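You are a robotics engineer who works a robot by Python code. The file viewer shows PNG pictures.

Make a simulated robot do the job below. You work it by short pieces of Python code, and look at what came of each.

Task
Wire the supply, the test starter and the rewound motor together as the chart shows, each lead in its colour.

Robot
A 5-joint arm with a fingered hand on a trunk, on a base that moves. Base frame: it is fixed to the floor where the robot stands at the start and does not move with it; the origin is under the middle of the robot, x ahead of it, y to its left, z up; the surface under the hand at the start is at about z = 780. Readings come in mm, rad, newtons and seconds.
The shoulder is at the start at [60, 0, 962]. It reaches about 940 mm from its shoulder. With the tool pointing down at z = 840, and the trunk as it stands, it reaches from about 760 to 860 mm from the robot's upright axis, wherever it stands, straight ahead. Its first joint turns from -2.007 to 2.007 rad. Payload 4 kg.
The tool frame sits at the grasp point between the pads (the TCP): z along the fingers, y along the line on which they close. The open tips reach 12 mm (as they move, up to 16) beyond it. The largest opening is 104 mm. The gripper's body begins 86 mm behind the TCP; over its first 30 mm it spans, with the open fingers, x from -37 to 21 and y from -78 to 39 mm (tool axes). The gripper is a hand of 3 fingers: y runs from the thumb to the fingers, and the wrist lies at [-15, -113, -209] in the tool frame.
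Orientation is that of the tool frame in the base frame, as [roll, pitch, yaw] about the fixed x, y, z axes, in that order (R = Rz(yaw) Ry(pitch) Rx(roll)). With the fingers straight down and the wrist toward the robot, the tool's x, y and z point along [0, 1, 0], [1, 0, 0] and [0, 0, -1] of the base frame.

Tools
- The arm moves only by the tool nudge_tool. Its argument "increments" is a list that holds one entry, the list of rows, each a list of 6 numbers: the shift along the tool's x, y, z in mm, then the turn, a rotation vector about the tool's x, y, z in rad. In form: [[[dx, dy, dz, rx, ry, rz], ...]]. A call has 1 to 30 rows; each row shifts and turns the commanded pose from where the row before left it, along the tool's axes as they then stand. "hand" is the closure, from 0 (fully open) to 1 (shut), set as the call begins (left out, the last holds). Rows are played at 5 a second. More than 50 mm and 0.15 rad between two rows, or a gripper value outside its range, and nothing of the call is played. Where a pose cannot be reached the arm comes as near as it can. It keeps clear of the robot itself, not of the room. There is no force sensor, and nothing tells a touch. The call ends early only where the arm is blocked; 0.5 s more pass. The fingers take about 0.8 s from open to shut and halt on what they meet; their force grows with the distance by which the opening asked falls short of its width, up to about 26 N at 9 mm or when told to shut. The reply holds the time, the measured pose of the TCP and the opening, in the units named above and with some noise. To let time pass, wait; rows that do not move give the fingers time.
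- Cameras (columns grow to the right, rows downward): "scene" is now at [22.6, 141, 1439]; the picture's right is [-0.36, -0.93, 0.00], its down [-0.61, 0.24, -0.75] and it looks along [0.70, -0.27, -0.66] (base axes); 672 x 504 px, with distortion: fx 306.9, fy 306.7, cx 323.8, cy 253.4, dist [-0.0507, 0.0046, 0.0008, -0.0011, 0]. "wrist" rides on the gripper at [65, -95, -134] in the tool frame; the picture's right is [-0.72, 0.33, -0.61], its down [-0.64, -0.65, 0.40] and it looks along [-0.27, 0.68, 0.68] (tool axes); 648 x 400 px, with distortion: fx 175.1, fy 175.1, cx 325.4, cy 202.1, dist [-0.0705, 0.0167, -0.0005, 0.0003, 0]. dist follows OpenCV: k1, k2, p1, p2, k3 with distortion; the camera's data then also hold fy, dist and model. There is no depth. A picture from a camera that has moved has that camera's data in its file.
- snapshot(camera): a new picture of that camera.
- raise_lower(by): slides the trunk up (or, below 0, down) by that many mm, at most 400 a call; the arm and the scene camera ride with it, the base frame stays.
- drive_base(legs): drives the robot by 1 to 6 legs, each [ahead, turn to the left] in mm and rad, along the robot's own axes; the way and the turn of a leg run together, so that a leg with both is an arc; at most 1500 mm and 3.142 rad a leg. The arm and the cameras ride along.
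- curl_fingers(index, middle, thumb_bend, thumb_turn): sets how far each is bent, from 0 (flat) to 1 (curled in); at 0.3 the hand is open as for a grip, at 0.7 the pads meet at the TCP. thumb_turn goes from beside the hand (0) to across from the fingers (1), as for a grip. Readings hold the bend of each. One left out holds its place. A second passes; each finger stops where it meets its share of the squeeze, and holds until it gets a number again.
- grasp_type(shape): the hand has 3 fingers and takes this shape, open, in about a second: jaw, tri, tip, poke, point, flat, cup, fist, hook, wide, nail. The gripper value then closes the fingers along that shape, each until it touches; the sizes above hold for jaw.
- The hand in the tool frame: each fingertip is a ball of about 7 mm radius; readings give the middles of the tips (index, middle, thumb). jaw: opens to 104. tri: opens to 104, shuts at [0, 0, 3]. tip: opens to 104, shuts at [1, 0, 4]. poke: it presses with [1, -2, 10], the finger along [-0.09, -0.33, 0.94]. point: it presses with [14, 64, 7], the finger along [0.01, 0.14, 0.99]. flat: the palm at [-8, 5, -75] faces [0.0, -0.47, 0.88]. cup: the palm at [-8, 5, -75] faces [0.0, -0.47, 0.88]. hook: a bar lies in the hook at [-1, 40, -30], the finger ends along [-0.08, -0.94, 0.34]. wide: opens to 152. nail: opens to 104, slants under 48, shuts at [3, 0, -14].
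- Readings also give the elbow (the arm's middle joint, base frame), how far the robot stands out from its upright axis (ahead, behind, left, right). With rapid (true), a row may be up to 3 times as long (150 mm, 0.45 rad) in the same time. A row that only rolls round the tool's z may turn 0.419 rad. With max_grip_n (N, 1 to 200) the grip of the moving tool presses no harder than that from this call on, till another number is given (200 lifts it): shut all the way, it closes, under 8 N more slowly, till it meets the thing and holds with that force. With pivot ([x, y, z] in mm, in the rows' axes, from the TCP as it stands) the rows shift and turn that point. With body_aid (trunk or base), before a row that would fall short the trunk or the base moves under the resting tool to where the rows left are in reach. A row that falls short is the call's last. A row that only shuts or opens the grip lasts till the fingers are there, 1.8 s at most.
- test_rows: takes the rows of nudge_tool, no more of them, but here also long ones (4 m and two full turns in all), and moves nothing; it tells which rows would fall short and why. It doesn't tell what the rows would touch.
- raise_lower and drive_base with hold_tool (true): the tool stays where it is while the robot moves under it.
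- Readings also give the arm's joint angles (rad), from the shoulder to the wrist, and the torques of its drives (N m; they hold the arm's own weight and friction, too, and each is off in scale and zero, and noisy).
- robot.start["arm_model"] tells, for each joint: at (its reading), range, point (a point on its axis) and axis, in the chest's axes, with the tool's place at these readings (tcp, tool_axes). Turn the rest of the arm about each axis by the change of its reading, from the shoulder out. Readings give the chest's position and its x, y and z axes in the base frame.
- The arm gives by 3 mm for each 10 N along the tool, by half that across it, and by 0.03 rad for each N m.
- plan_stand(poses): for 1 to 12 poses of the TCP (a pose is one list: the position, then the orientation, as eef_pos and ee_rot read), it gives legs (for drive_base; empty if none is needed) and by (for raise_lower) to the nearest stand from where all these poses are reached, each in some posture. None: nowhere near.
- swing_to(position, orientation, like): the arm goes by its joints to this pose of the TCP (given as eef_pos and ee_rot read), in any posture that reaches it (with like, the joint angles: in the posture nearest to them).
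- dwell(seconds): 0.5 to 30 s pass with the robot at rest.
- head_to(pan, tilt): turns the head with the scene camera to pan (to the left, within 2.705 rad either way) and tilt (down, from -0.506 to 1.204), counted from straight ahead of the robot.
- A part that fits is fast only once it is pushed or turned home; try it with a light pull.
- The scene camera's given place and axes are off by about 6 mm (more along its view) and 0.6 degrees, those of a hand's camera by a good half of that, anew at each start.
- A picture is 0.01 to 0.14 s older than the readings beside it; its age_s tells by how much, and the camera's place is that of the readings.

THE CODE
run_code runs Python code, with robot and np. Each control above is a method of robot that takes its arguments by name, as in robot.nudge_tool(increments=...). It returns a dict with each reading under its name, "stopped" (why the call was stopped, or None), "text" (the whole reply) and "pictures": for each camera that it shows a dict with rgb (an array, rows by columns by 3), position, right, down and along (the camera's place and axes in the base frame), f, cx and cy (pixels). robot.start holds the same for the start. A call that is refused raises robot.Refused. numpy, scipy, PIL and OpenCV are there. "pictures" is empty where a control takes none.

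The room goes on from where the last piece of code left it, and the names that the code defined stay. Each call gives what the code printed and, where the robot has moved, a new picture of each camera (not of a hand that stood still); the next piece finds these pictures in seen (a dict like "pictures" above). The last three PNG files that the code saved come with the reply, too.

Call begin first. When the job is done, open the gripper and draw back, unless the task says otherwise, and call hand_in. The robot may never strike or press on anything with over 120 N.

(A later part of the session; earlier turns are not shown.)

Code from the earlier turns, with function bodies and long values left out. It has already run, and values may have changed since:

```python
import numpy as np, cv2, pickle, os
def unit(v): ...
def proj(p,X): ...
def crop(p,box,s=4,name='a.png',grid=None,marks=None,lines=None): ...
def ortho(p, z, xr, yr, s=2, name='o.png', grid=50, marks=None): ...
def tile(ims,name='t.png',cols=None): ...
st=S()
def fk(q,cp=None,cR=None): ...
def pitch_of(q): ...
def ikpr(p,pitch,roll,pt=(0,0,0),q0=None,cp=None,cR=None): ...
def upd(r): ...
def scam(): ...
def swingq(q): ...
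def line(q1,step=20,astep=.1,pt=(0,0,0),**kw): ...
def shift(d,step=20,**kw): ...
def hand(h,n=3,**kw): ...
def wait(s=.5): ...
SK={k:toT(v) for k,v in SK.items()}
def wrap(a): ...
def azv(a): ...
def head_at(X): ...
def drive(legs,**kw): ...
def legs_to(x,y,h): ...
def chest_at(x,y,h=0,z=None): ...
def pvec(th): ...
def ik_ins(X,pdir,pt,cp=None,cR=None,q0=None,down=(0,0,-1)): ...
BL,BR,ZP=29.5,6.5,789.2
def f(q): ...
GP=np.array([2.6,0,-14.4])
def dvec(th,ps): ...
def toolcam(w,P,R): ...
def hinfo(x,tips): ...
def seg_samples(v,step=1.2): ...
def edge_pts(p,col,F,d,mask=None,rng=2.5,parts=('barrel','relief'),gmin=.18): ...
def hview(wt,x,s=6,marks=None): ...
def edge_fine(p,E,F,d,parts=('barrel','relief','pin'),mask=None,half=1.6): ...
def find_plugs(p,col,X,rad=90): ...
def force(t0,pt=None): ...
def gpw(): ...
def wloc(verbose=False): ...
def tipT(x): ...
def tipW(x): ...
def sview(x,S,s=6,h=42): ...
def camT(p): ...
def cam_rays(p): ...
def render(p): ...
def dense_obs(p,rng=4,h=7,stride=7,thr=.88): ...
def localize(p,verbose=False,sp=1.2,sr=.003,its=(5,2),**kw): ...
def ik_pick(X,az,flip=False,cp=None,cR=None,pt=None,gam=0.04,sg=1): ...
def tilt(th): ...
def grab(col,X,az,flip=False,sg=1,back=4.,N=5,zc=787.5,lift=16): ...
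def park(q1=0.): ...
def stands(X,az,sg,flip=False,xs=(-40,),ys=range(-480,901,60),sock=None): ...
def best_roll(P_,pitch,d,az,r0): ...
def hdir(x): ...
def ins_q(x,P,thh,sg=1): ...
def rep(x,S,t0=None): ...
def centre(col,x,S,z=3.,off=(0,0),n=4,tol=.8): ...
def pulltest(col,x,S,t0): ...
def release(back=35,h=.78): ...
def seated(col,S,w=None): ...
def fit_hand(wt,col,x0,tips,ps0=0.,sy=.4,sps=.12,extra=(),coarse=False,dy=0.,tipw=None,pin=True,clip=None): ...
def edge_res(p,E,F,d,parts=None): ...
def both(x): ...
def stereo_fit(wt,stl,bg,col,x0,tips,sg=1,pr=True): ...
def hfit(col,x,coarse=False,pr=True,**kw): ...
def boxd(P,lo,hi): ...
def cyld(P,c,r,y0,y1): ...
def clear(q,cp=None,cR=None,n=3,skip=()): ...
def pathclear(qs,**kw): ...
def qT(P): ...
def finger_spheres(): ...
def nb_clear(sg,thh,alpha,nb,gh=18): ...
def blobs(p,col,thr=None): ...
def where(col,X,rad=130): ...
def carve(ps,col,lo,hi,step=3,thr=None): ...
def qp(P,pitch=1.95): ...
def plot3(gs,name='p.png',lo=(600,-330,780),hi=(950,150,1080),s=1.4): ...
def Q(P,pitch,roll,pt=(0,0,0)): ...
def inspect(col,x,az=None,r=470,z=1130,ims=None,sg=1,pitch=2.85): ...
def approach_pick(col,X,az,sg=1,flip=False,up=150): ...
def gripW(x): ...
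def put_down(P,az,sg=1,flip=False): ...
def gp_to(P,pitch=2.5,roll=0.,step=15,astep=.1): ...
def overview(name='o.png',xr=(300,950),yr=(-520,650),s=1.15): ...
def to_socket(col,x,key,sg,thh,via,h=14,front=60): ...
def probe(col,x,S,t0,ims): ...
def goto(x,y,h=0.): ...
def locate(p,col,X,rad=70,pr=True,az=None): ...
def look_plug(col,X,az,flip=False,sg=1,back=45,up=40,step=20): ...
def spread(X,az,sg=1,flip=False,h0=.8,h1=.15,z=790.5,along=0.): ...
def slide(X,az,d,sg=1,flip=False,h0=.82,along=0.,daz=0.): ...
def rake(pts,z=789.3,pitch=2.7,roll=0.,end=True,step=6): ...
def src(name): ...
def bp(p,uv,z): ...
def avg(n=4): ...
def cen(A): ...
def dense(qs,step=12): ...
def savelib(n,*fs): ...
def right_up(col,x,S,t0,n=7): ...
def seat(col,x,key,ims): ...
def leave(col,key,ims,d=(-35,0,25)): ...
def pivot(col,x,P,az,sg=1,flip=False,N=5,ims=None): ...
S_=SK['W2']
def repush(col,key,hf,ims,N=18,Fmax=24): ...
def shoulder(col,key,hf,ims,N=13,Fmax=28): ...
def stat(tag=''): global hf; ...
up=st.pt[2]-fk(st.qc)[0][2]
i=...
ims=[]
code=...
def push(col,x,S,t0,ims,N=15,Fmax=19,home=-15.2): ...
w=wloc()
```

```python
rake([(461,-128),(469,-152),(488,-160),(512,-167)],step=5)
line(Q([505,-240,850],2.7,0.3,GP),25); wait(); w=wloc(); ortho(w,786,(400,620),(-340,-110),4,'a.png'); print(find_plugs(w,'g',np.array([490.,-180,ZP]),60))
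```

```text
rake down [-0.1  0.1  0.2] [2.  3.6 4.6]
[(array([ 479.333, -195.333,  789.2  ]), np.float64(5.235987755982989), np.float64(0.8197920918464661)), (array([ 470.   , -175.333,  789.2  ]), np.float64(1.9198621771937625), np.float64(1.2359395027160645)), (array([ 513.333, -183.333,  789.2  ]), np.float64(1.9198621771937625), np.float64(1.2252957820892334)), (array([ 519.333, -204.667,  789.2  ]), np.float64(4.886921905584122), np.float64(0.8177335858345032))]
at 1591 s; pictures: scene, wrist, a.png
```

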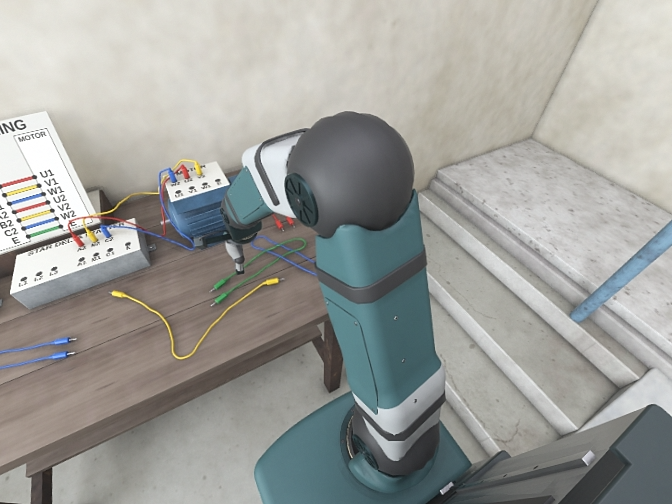

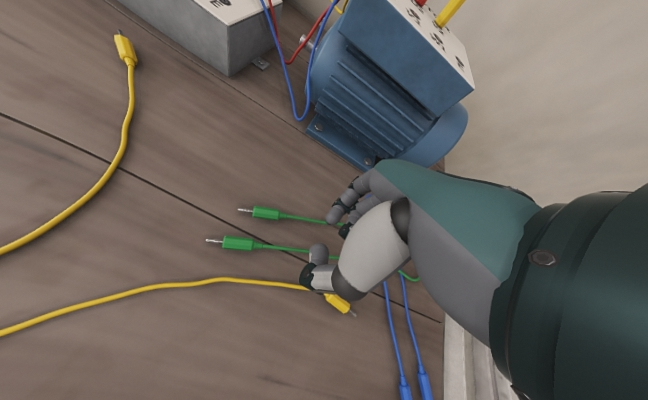

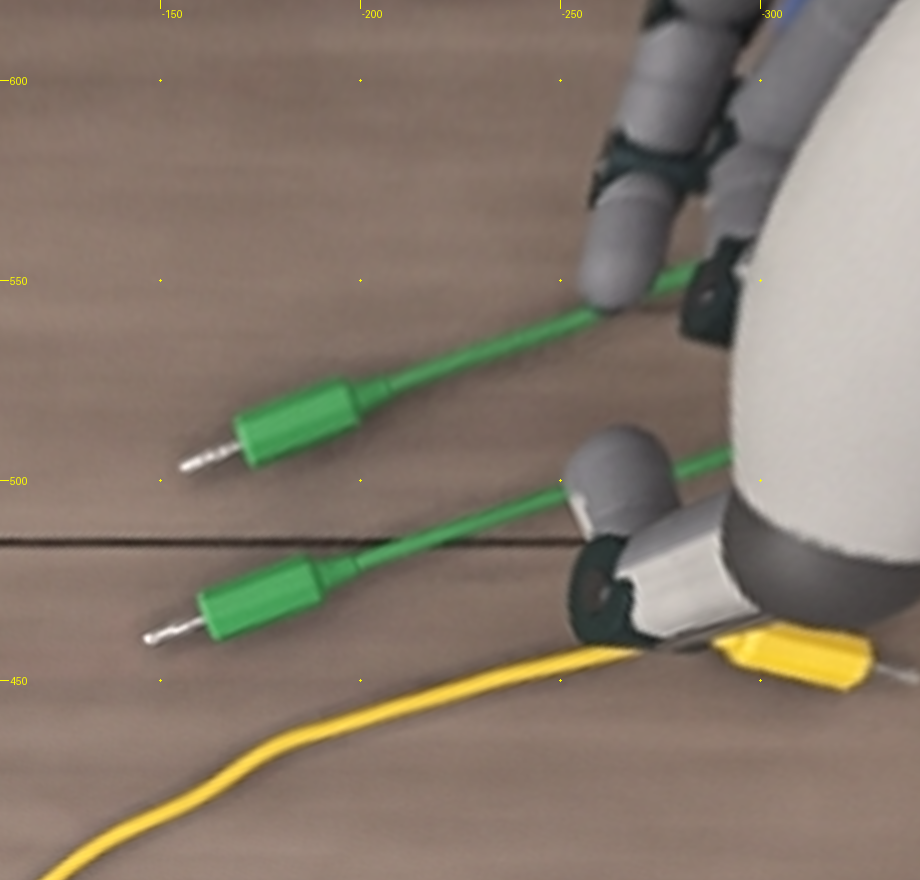

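```python
X,az,e=locate(w,'g',np.array([513.,-183,ZP]),20,az=np.radians(110))
X,az=slide(X,az,(48,-8),1,False,daz=np.radians(-32))
X,az,w=look_plug('g',X,az,False,1); print(tilt(ik_pick(X,az)[1])); ortho(w,786,(440,660),(-340,-110),4,'a.png')
```

```text
plug [ 513.5 -184.3] 111.0 rms 0.047 others []
slide: down [ 1.   0.6 -1.3] w 19.1
 grip 4.7 4.4
plug [ 557.1 -183.5] 98.5 rms 0.058 others []
3.6891904819814263
at 1612 s; pictures: scene, wrist, a.png
```

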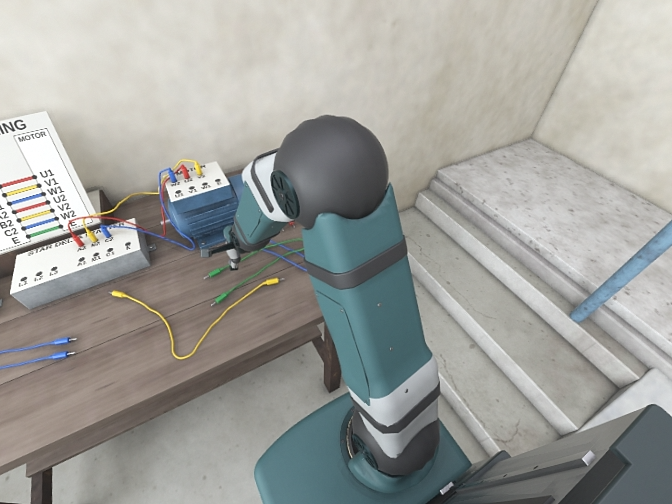

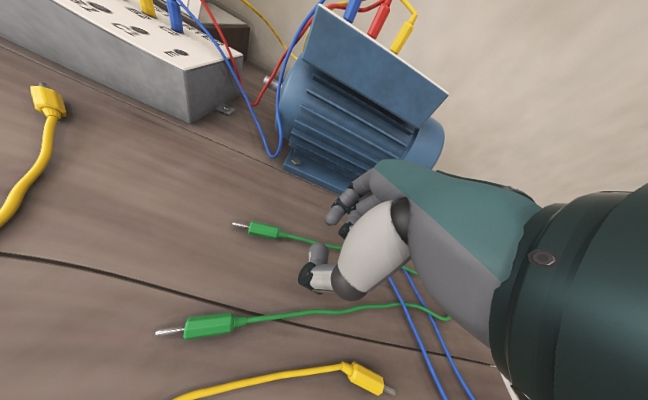

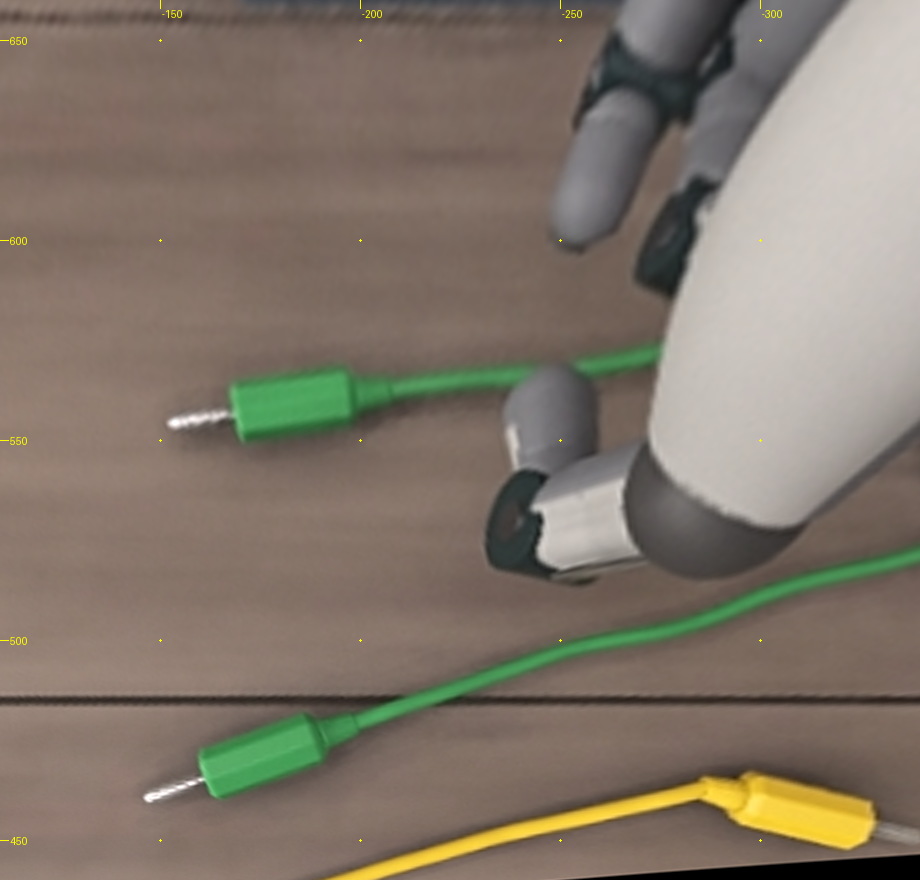

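```python
Gf=(X.copy(),az)
def insclear(key,x,y,thh,sg=1,dz=-16,n=3):
    cp,cR=chest_at(x,y); d=pvec(np.radians(thh))*[sg,1,1]; qi,ei=ik_ins(SK[key]+[0,0,dz],d,GP+35*d,cp,cR); return int(-np.degrees(qi[0])),round(ei),clear(qi,cp,cR,n)
for y in (-330,-380,-420,-460):
    cp,cR=chest_at(-40,y); print(y,[round(tilt(ik_pick(X,az-np.radians(d),False,cp,cR)[1])) for d in (0,8)])
    for thh in (14,22): print('   ',thh,insclear('mE',-40,y,thh))
```

```text
-330 [4, 10]
    14 (6, 0, [(12, 'iDIP', 'tbox'), (22, 'iDIP', 'plugV2'), (26, 'iPIP', 'plugU2')])
    22 (6, 0, [(13, 'iDIP', 'tbox'), (21, 'iDIP', 'plugV2'), (25, 'iPIP', 'plugU2')])
-380 [8, 14]
    14 (10, 0, [(12, 'iDIP', 'tbox'), (24, 'iDIP', 'plugV2'), (29, 'iPIP', 'plugU2')])
    22 (10, 0, [(13, 'iDIP', 'tbox'), (24, 'iDIP', 'plugV2'), (28, 'iPIP', 'plugU2')])
-420 [11, 17]
    14 (13, 0, [(12, 'iDIP', 'tbox'), (26, 'iDIP', 'plugV2'), (32, 'iPIP', 'plugU2')])
    22 (13, 0, [(13, 'iDIP', 'tbox'), (25, 'iDIP', 'plugV2'), (30, 'iPIP', 'plugU2')])
-460 [13, 21]
    14 (16, 0, [(12, 'iDIP', 'tbox'), (28, 'iDIP', 'plugV2'), (35, 'iPIP', 'plugU2')])
    22 (16, 0, [(13, 'iDIP', 'tbox'), (27, 'iDIP', 'plugV2'), (33, 'iPIP', 'plugU2')])
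at 1612 s; pictures: none, as the robot has not moved
```

```python
shift([0,0,120],25); gp_to([500,-300,1080],2.5,0.,25,.12); goto(-30,-452,0); X,az=Gf
X,az=approach_pick('g',X,az,1,False,up=130)
ag=az-np.radians(7); print(clear(ik_pick(X,ag)[0],skip=('table',)))
xh=grab('g',X,ag,False,1,back=4)
hand(1.0,2,max_grip_n=13); shift([0,-20,70],12); wait(); xh=hfit('g',xh); tile([hview(st.wt,xh,6)],'t.png')
```

```text
STOPPED: stopped in leg 3: the robot was blocked (the scanner: something stands in the base's way); the commanded pose is now the measured one
time_s: 1625.4
eef_pos: [64.4, -953.7, 1072.4]
ee_rot: [-3.135, -0.002, 0.293]
width: 25.4
shape: nail
bend: [0.71, 0.93, 0.5, 1.0]
fingertips: [[1.7, 19.2, -13.7], [-8.8, -3.5, -47.6], [3.1, -19.7, -15.0]]
joint angles: [-0.023, -0.082, 0.0, 1.831, 0.0, 0.754, 0.002]
joint torques: [-0.1, -8.14, 0.88, -7.62, 0.0, -0.74, 0.0]
elbow: [-86.5, -510.1, 1303.2]
trunk travel left (down, up): [-477.0, 51
base [ -29.089 -454.449   -1.12 ]
plug [ 556.9 -184.1] 98.6 rms 0.062 others []
[(44, 'iPIP', 'foot'), (49, 'palm4', 'motor'), (85, 'palm4', 'tbox')]
tilt 22 at [-0.1  1.7  0.1] F [0.1 0.2 2.1] 45
 at [-0.5  1.7  0. ] F [ 0.7 -0.3  5.5]
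th 30.2 psi -0.0 face 17.3 off [-1.1 -1.   1.8] tip [31.2 -2.5  3.7] 0.19 51 w 9.5
th 31.0 psi -0.0 face 17.3 off [-1.  -0.9  1.7] tip [31.4 -2.6  3.9] 0.39 61 w 7.4
at 1642 s; pictures: scene, wrist, t.png
```

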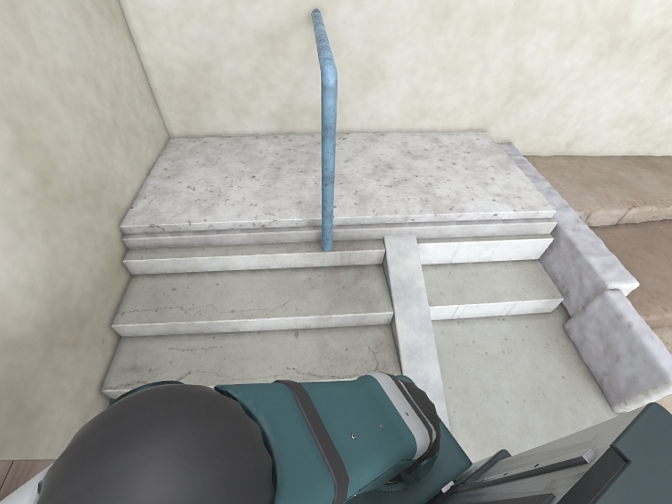

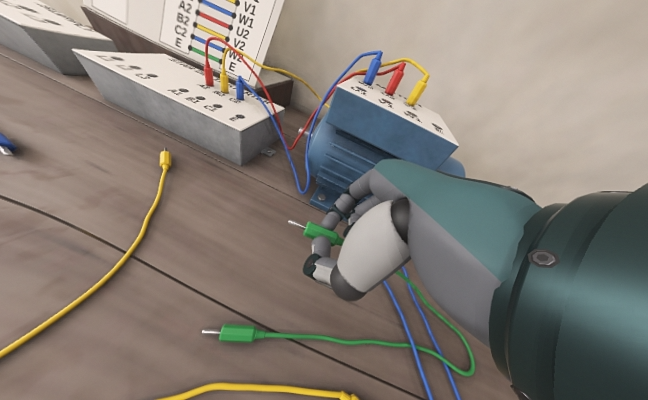

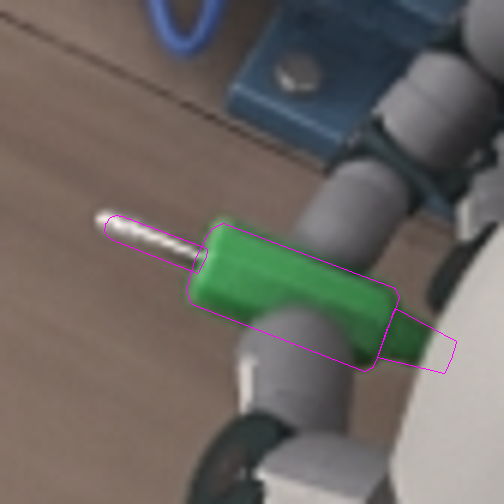

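```python
def sync():
    st.qc=st.q.copy()
p0=fk(st.qc)[0].copy(); print(p0,st.q.round(2),st.base)
shift([0,-30,40],12); p0=fk(st.qc)[0].copy()
r=upd(robot.drive_base(legs=[[-70,0]],hold_tool=True)); sync(); print(r['stopped'],st.base,st.p,p0,st.q.round(2),st.w)
```

```text
[ 557.34  -205.515  857.761] [-1.57  0.5   1.79  0.07  0.57] [ -29.089 -454.449   -1.12 ]
None [ -32.749 -447.98    -1.131] [ 558.596 -235.87   896.6  ] [ 557.393 -235.353  897.665] [-1.52  0.4   1.81  0.15  0.56] 7.4
at 1645 s; pictures: scene, wrist
```

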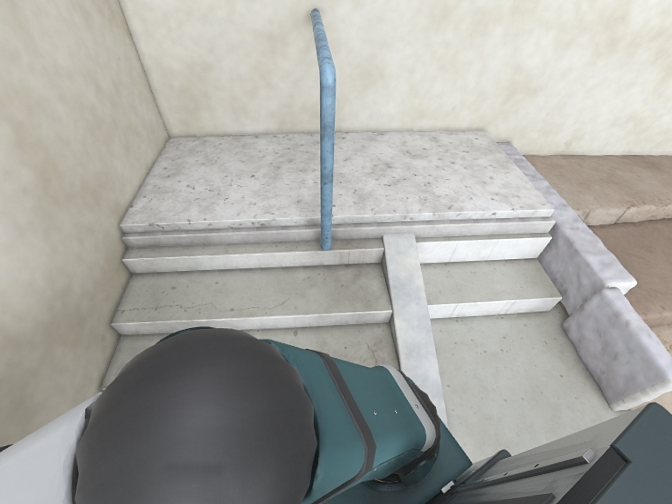

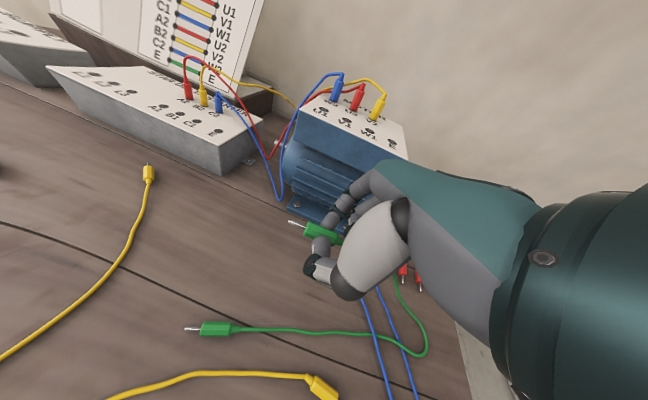

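```python
print(st.r['text'][:200])
q,e=ikpr(fk(st.qc)[0],pitch_of(st.qc),st.qc[4],q0=st.qc); st.qc=q
gp_to([500,-320,960],2.5,0.3,15,.1)
upd(robot.head_to(pan=-0.3,tilt=1.2)); wait(); sc=scam(); ortho(sc,0,(-600,500),(-1200,-100),.9,'f.png',grid=100)
```

```text
time_s: 1644.7
eef_pos: [510.1, -328.2, 896.6]
ee_rot: [3.095, -0.379, 1.369]
width: 7.4
shape: nail
bend: [0.75, 1.0, 0.5, 1.0]
fingertips: [[4.4, 9.7, -14.3], [-7.7, -2.6, -56.8], [3.4, -13.0, -15.5
at 1650 s; pictures: scene, wrist, f.png
```

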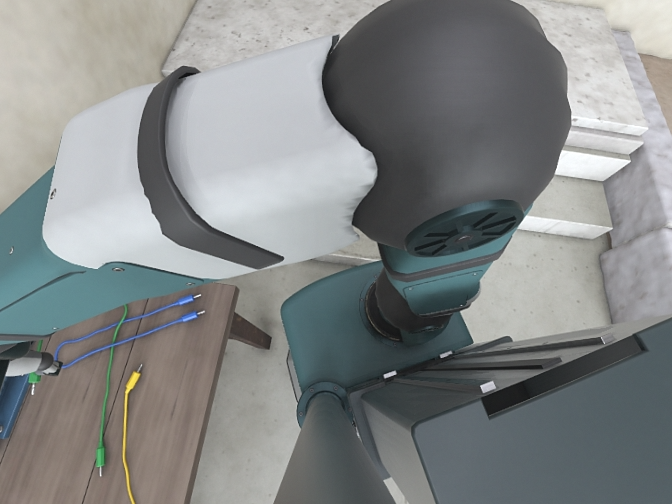

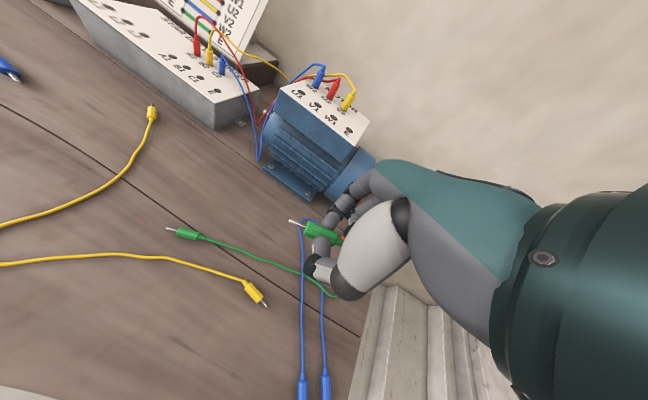

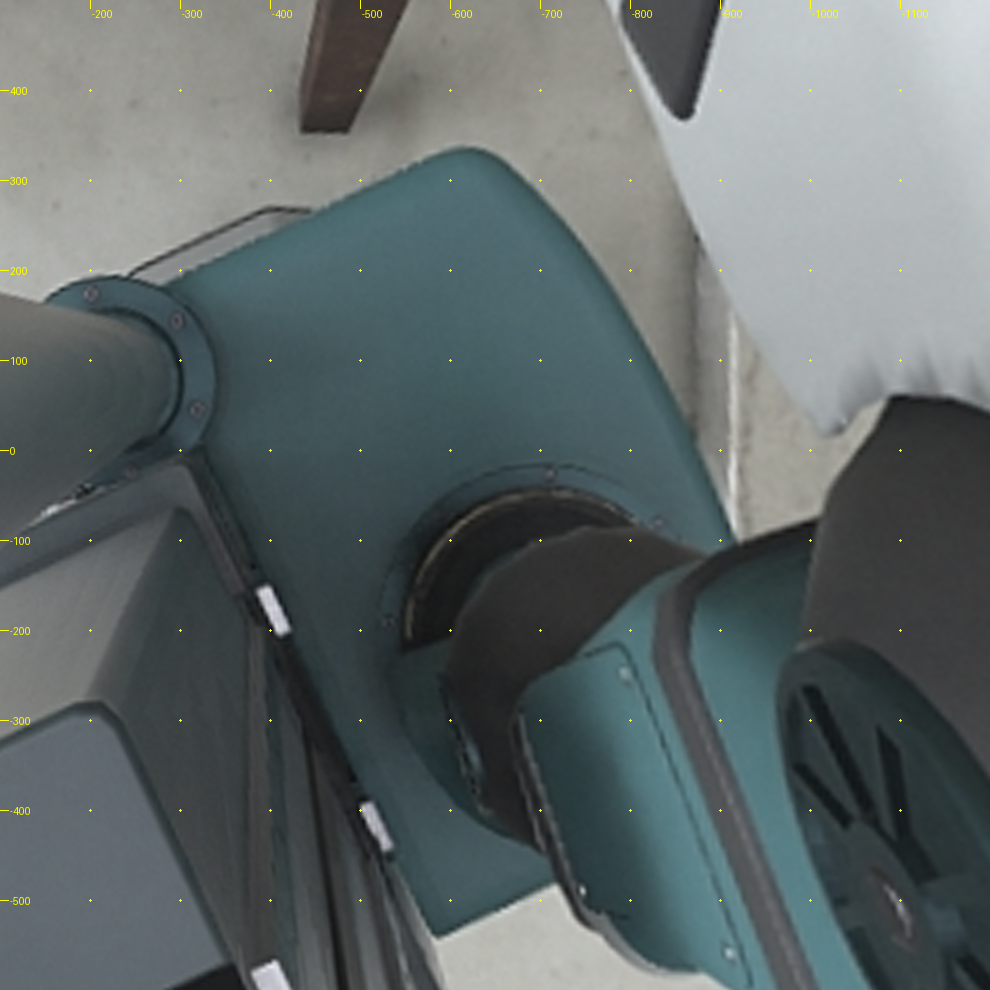

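```python
code='''
def turn_hold(h,P,pitch=2.5,roll=0.,step=.17):
    for i in range(25):
        d=wrap(h-st.base[2])
        if abs(d)<.02: break
        d=np.clip(d,-step,step); cp,cR=chest_at(st.base[0],st.base[1],st.base[2]+d/2); q,e=ikpr(np.array(P,float),pitch,roll,pt=GP,cp=cp,cR=cR); assert e<1
        line(q,25,.12); r=upd(robot.drive_base(legs=[[0,float(d)]]))
        if r['stopped']: raise RuntimeError('base stopped')
    gp_to(P,pitch,roll,20)
def goto(x,y,h=0.):
    if fk(st.qc)[0][2]<1050: raise RuntimeError('raise the arm first')
    drive(legs_to(x,y,h)); print('base',st.base.round(3))
    if abs(wrap(st.base[2]-h))>.15 or np.hypot(st.base[0]-x,st.base[1]-y)>40: raise RuntimeError('base did not arrive')
'''
open('/workdir/runs/start0/lib25.py','a').write(code); exec(code)
gp_to([520,-360,960],2.5,0.3,15,.1); drive([[-80,0]]); print(st.base)
turn_hold(0.,[500,-320,960],2.5,.3); print(st.base,st.w); head_at([520,-320,850]); wait(); xh=hfit('g',xh,True)
```

```text
[ -66.804 -375.129   -1.13 ]
[ -67.404 -376.349    0.01 ] 7.5
th 24.1 psi -0.0 face 17.7 off [-0.4 -1.   0.9] tip [33.4 -2.4  0.3] 0.25 59 w 6.5
at 1680 s; pictures: scene, wrist
```

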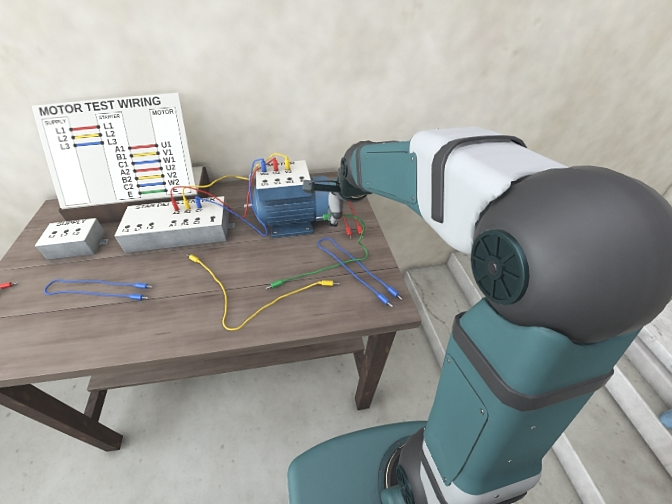

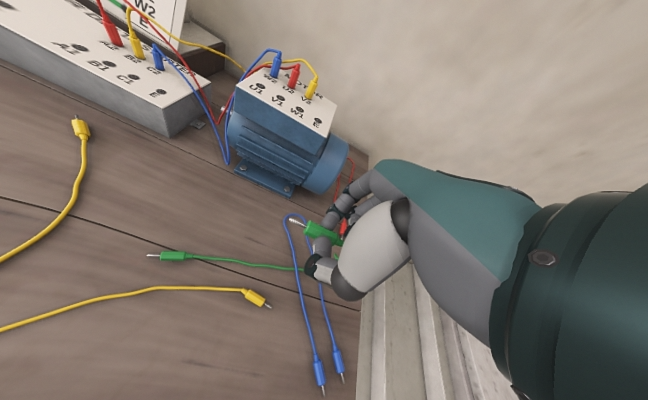

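```python
ims=[]; xh=inspect('g',xh,np.radians(3),r=530,z=1040,ims=ims,sg=1); S_=SK['mE']
xh=to_socket('g',xh,'mE',1,22,[590,-300,1010]); ims.append(sview(xh,S_,4)); head_at([560,-330,850]); wait(); tile(ims,'t.png')
```

```text
stereo th 5.7 psi -1.3 face 18.8 off [ 0.  -0.8 -0.5] tip [ 37.2  -4.7 -11.1] res 9.7 162
 landmarks 102 278 roll -0.1
clear (90, 'thIP', 'table')
th -4.1 psi -1.3 face 17.8 off [-0.1 -1.5 -0.5] tip [ 37.5  -4.7 -16.8] 0.11 62 w 6.1
clear (45, 'iDIP', 'tbox')
clear (13, 'iDIP', 'plugV2') final [(8, 'iDIP', 'plugV2'), (9, 'iDIP', 'tbox'), (15, 'iPIP', 'plugU2')]
th -7.5 psi -1.3 face 18.4 off [-0.1 -1.8 -0.4] tip [ 37.9  -4.7 -18.9] 0.16 63 w 6.4
 tip [ 2.6  0.1 33.9] dir [-0.44  0.22] th -8 F None w 6.4 nl 188 fit 0.16/63
at 1715 s; pictures: scene, wrist, t.png
```

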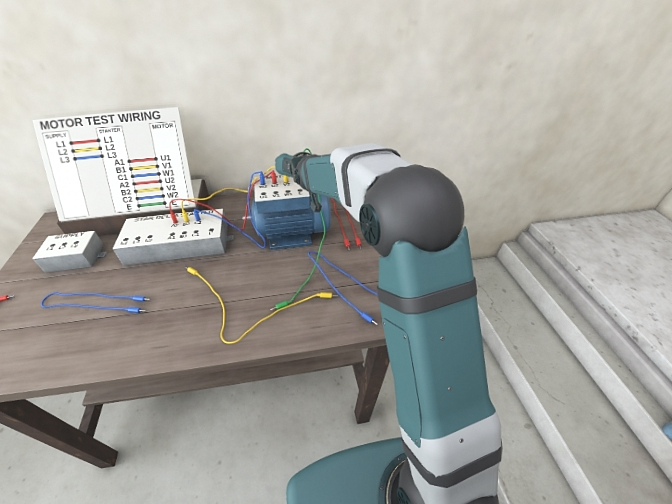

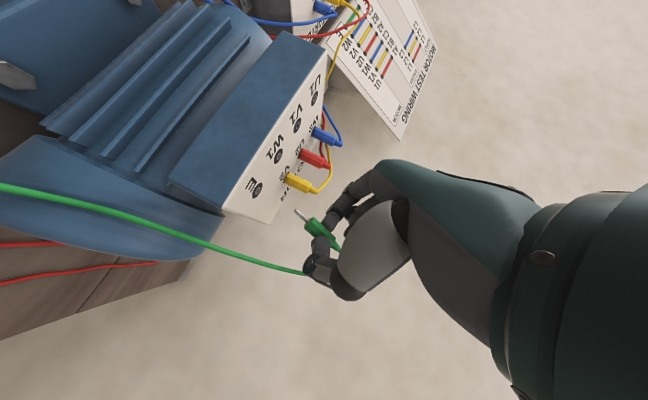

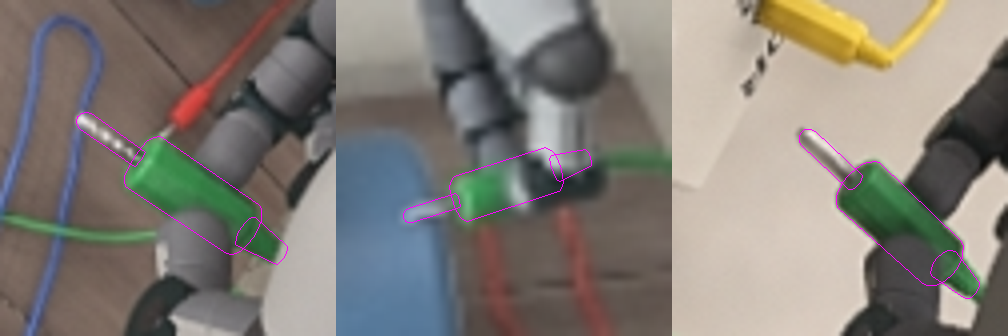

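```python
wait(); w=wloc(True); print(st.pt,st.p,fk(st.qc)[0],st.cp,st.q.round(3),st.qc.round(3)); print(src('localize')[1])
mk=[proj(w,SK[k]) for k in ('U1','V1','W1','mE','W2','U2','V2','tE')]; mr=[proj(st.wraw,SK[k]) for k in ('U1','V1','W1','mE','W2','U2','V2','tE')]
tile([crop(w,(200,50,380,250),3.5,None,marks=mk),crop(w,(200,50,380,250),3.5,None,marks=mr)],'t.png')
```

```text
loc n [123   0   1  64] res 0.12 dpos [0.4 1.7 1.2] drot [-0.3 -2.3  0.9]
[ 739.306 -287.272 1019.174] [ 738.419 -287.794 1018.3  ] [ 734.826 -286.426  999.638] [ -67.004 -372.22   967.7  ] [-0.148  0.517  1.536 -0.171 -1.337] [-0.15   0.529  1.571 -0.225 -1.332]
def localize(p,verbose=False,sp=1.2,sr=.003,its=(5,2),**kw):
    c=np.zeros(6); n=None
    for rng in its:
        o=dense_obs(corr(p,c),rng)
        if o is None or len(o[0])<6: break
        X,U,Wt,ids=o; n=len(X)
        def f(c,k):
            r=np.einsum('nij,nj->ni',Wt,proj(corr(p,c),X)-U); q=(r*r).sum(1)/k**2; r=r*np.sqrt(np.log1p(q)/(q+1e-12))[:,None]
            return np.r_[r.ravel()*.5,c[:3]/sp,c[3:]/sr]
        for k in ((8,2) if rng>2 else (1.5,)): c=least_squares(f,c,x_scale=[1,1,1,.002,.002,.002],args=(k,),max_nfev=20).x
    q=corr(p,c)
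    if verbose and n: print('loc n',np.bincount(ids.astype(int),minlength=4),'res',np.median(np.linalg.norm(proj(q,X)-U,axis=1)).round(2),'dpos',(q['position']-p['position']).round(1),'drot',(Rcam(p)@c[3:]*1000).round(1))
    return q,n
at 1716 s; pictures: scene, wrist, t.png
```

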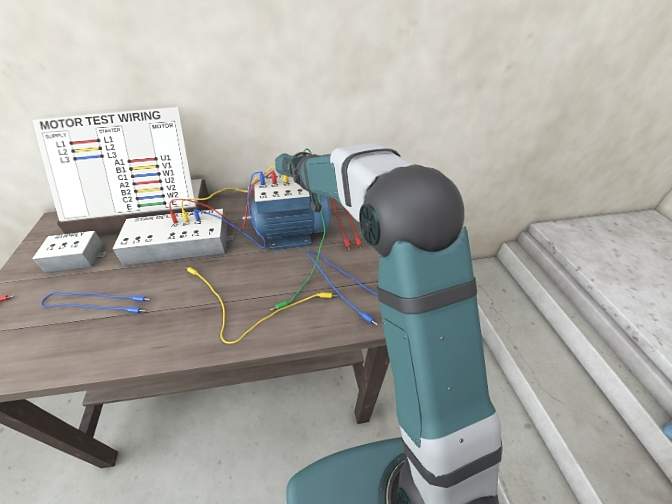

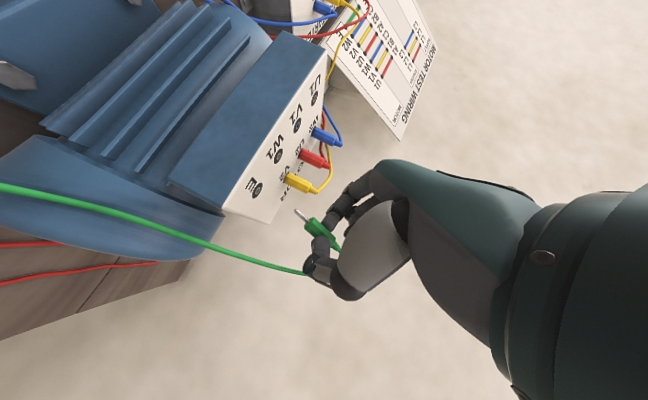

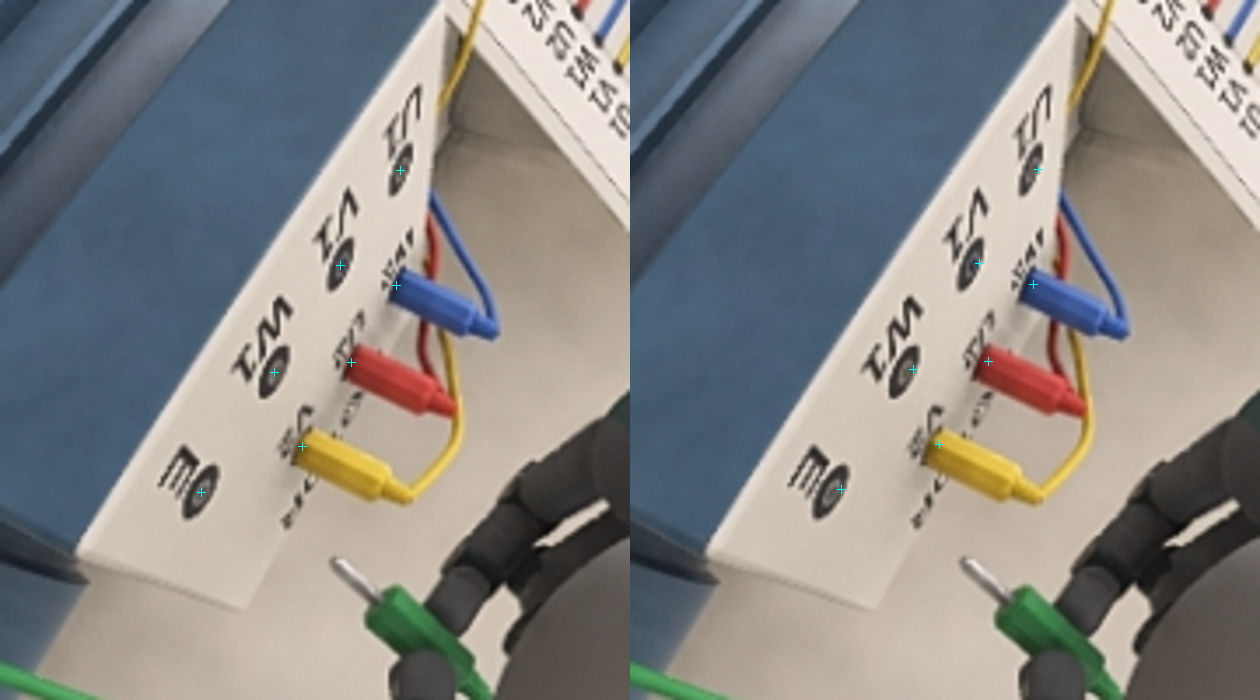

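```python
shift([-70,0,10],15); wait(); q=ins_q(xh,S_+[-70,0,40],18,1); swingq(q); wait(); print(st.p-fk(st.qc)[0],(st.q-st.qc).round(3))
xh=hfit('g',xh,True)
for thh in (12,15,18): print(thh,clear(ins_q(xh,S_+[0,0,0],thh,1)))
line(ins_q(xh,S_+[-30,0,16],16,1),10,.08,pt=GP); line(ins_q(xh,S_+[0,0,12],16,1),8,.08,pt=GP); wait(); xh=hfit('g',xh); rep(xh,S_); tile([sview(xh,S_,7)],'t.png')
```

```text
[-0.295 -0.935  1.205] [-0.002  0.002  0.004 -0.007  0.001]
th -6.6 psi -1.3 face 18.7 off [-0.1 -2.  -0.5] tip [ 37.7  -4.7 -18.2] 0.14 63 w 6.5
12 [(15, 'iDIP', 'plugV2'), (21, 'iPIP', 'plugU2'), (26, 'thenar2', 'tbox')]
15 [(13, 'iDIP', 'plugV2'), (20, 'iPIP', 'plugU2'), (26, 'iDIP', 'tbox')]
18 [(12, 'iDIP', 'plugV2'), (19, 'iPIP', 'plugU2'), (26, 'iDIP', 'tbox')]
th -6.3 psi -1.3 face 18.6 off [-0.1 -2.  -0.5] tip [ 37.7  -4.7 -18. ] 0.18 64 w 6.5
 tip [ 0.6  0.2 12.6] dir [-0.34  0.17] th -6 F None w 6.5 nl 107 fit 0.18/64
at 1723 s; pictures: scene, wrist, t.png
```

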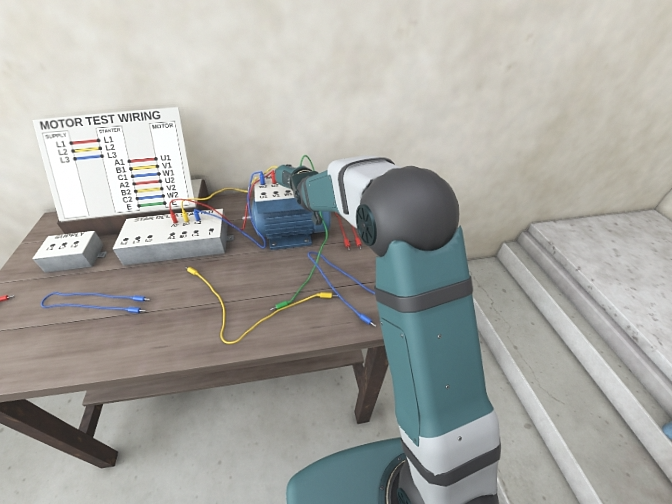

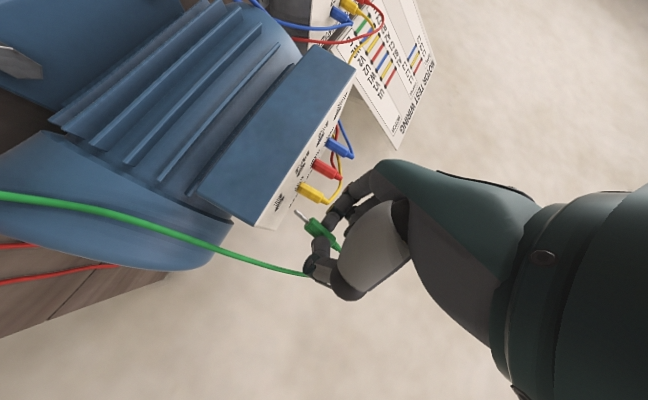

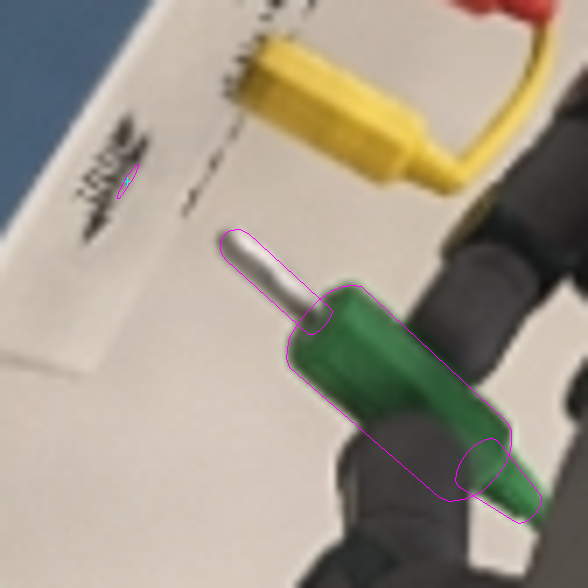

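```python
wloc(True)
code='''
def mouth(col,x,S,t0,ims):
    """lower until the tip is in the mouth (or stands on something)"""
    for i in range(7):
        T=tipW(x)-S; shift([-T[0]*.5*(T[2]>1.5),-T[1]*.5*(T[2]>1.5),-1.5]); x=hfit(col,x,pr=False); T=rep(x,S,t0); F=force(t0)
        if T[2]<-2.2 or F[2]>3 or np.linalg.norm(T[:2])>4: break
    ims.append(sview(x,S,4)); return x
'''
open('/workdir/runs/start0/lib25.py','a').write(code); exec(code)
ims=[]; xh=centre('g',xh,S_,z=4); wloc(True); t0=st.tau.copy(); xh=mouth('g',xh,S_,t0,ims); tile(ims,'t.png')
```

```text
loc n [99  0  6  2] res 0.07 dpos [ 0.2 -0.5  0.9] drot [ 0.7 -2.1  2. ]
 tip [ 0.7 -0.3  3.8] dir [-0.34  0.16] th -6 F None w 6.5 nl 91 fit 0.17/62
loc n [89  0  2  0] res 0.06 dpos [0.2 0.3 1. ] drot [ 0.8 -1.7  2.4]
 tip [-0.1 -0.1  2.7] dir [-0.34  0.16] th -6 F [ 0.7 -0.2 -0.3] w 6.5 nl 92 fit 0.20/62
 tip [-0.3 -0.   1.5] dir [-0.34  0.17] th -6 F [-0.7  0.1  0.4] w 6.5 nl 96 fit 0.17/62
 tip [-0.3  0.4  0.1] dir [-0.34  0.17] th -6 F [-0.4 -0.2  0.6] w 6.5 nl 93 fit 0.17/61
 tip [-0.   0.3 -0. ] dir [-0.34  0.17] th -6 F [-2.  -0.4  2.4] w 6.5 nl 96 fit 0.16/62
 tip [0.1 0.3 0.1] dir [-0.35  0.17] th -7 F [ 0.8 -0.6  4. ] w 7.0 nl 95 fit 0.14/60
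at 1728 s; pictures: scene, wrist, t.png
```

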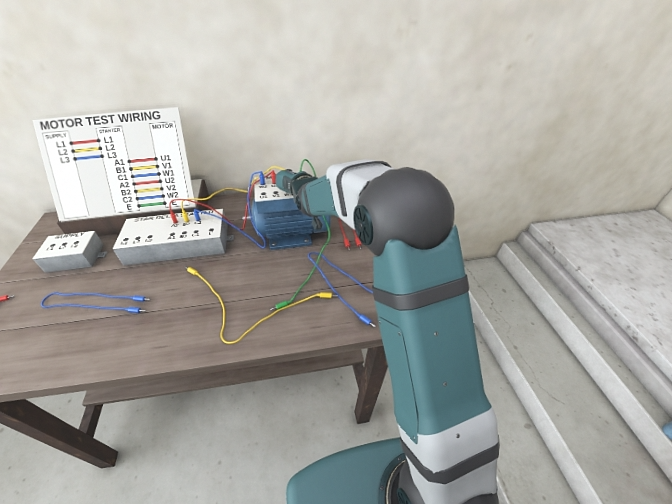

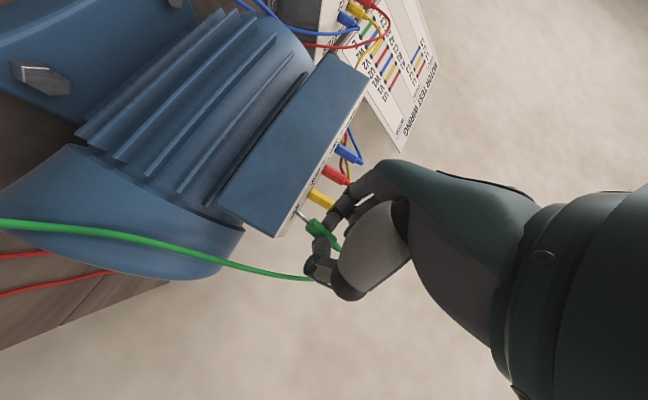

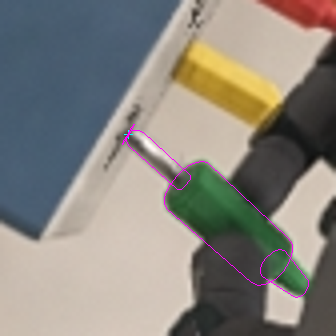

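```python
for i in range(9):
    d=hdir(xh); F=force(t0)
    if tilt(xh[3])>21: break
    v=unit(np.array([-.9,.42,0]))*2.5; shift([v[0],v[1],-.5 if F[2]<3 else (.6 if F[2]>4 else .3)]); xh=hfit('g',xh,pr=False); T=rep(xh,S_,t0)
    if T[2]<-2: print('dropped in'); break
tile([sview(xh,S_,6)],'t.png')
```

```text
tip [-1.3  0.   0. ] dir [-0.3   0.15] th -3 F [ 2.8 -0.2  3.7] w 6.9 nl 94 fit 0.12/57
 tip [-0.7  1.  -0.3] dir [-0.24  0.11] th 1 F [ 1.  -0.5  4.2] w 6.9 nl 98 fit 0.18/59
 tip [-2.3  0.3 -0.3] dir [-0.21  0.09] th 3 F [ 2.2 -0.4  4.7] w 6.8 nl 98 fit 0.19/55
 tip [-1.4  0.3 -1.7] dir [-0.13  0.05] th 8 F [ 0.5 -1.2  2.2] w 6.8 nl 95 fit 0.25/54
 tip [-2.  -0.6 -1.5] dir [-0.04  0.  ] th 14 F [ 0.6 -1.3  1.8] w 6.9 nl 94 fit 0.17/56
 tip [-0.  -0.6 -3.6] dir [ 0.05 -0.05] th 20 F [-0.4 -1.2  0.9] w 6.9 nl 93 fit 0.23/58
dropped in
at 1731 s; pictures: scene, wrist, t.png
```

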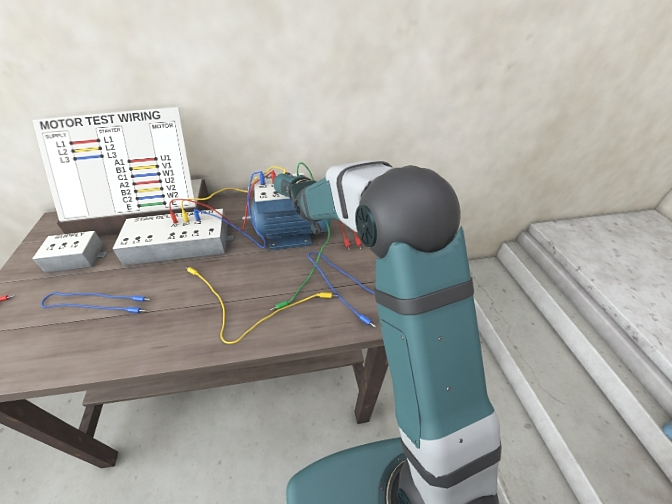

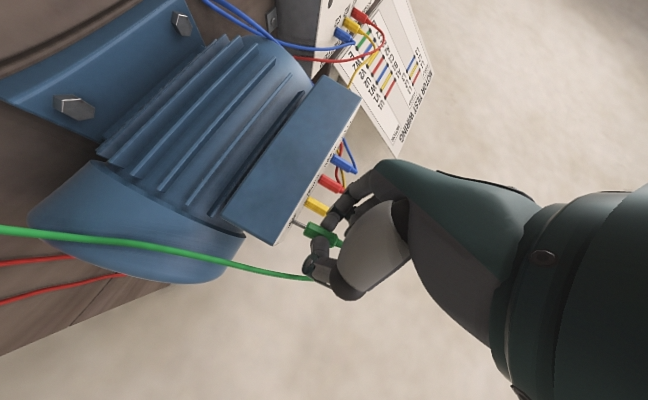

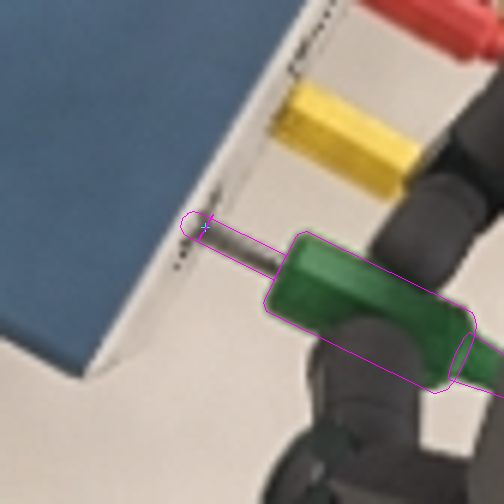

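```python
code='''
def retilt(thh,sg=1):
    p,R=fk(st.qc); G=p+R@GP; d=pvec(np.radians(thh))*[sg,1,1]; q,e=ik_ins(G,d,GP,q0=st.qc); assert e<1; line(q,5,.035,pt=GP); wait()
'''
open('/workdir/runs/start0/lib25.py','a').write(code); exec(code)
shift([0,0,-1.5]); F0=force(t0); ta=st.tau.copy(); retilt(23); t0=t0+(st.tau-ta); xh=hfit('g',xh,pr=False); rep(xh,S_,t0)
ims=[]; xh,ok=push('g',xh,S_,t0,ims); print(ok)
if ok: print('holds',pulltest('g',xh,S_,t0))
tile(ims,'t.png')
```

```text
tip [-0.7 -1.3 -3.6] dir [ 0.04 -0.05] th 27 F [-1.4 -0.9  1.6] w 6.9 nl 124 fit 0.17/58
 tip [ 0.5 -0.9 -4.4] dir [ 0.05 -0.05] th 27 F [-0.5  0.1  2.9] w 7.1 nl 124 fit 0.14/56
 tip [ 0.4 -0.8 -5.2] dir [ 0.05 -0.05] th 27 F [-1.5  1.1  4.4] w 6.8 nl 126 fit 0.12/50
 tip [ 0.4 -1.1 -8.9] dir [ 0.01 -0.03] th 24 F [-0.5  1.4  3.9] w 6.2 nl 113 fit 0.16/52
 tip [-0.  -1.2 -9.1] dir [ 0.01 -0.03] th 24 F [-1.8 -0.5  6.5] w 6.2 nl 115 fit 0.18/54
 tip [-0.2 -1.5 -8.8] dir [ 0.03 -0.03] th 25 F [-1.1 -1.   8.9] w 6.3 nl 113 fit 0.12/51
 tip [-0.5 -1.1 -9.8] dir [ 0.01 -0.03] th 24 F [-1.4 -1.4 10.1] w 6.2 nl 114 fit 0.08/50
 tip [ -1.2  -1.  -10.8] dir [ 0.01 -0.02] th 24 F [-0.3  0.5 10.5] w 6.2 nl 117 fit 0.11/48
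 tip [ -0.8  -0.9 -12. ] dir [ 0.01 -0.02] th 24 F [ 1.9 -0.7  9.9] w 6.2 nl 111 fit 0.14/48
 tip [ -0.7  -1.4 -12.5] dir [ 0.   -0.02] th 24 F [-2.1 -1.6 10.8] w 6.2 nl 109 fit 0.16/41
 tip [ -2.1  -1.2 -15.1] dir [-0.03 -0.  ] th 21 F [-0.9  0.3  8.8] w 6.2 nl 103 fit 0.14/44
 tip [ -1.6  -1.3 -16.3] dir [-0.02 -0.01] th 22 F [-0.7 -0.5 11.1] w 6.2 nl 107 fit 0.15/43
 tip [ -1.4  -1.7 -15.9] dir [-0.01 -0.01] th 23 F [ 1.3 -0.5 11.5] w 6.2 nl 108 fit 0.14/40
True
 tip [ -2.3  -1.2 -16.3] dir [-0.06  0.01] th 20 F [-0.6  0.1 -3.9] w 6.1 nl 110 fit 0.10/43
holds True
at 1744 s; pictures: scene, wrist, t.png
```

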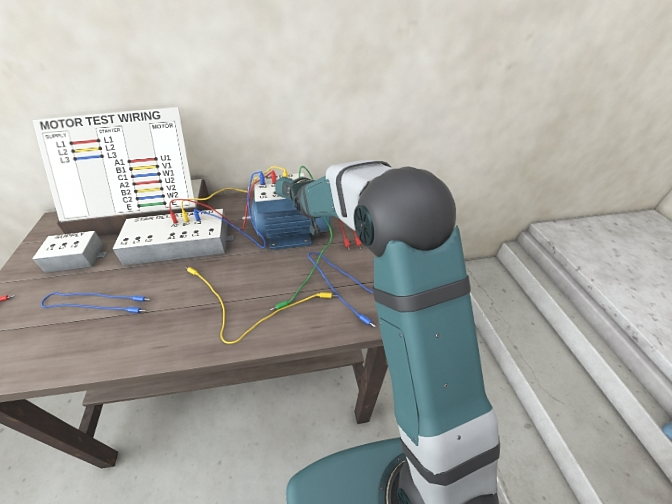

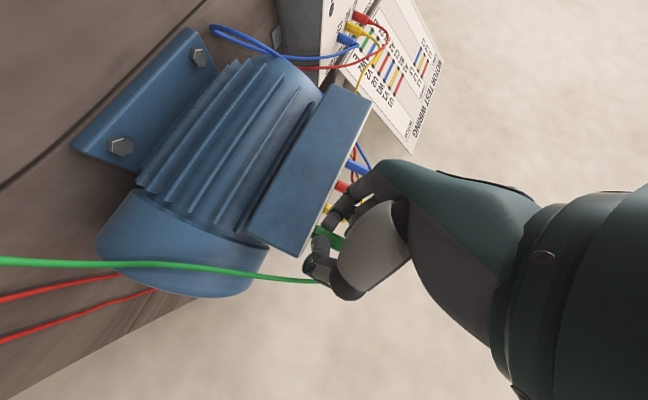

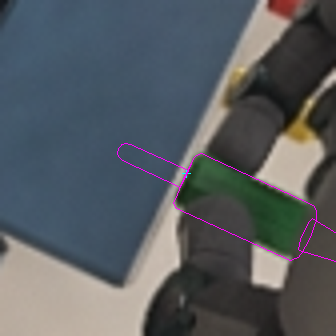

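```python
ims=[]; leave('g','mE',ims,d=(-30,15,25)); tile(ims,'t.png')
gp_to([540,-200,1090],2.3,-.3,25,.12); gp_to([470,-250,1000],2.7,.3,25,.12); wait(); w=wloc()
park(-.6); head_at([520,-330,800]); wait(); park(1.0); sc=overview('o.png',(300,760),(-530,100),1.9)
```

```text
seat -0.6
at 1764 s; pictures: scene, wrist, t.png, o.png
```

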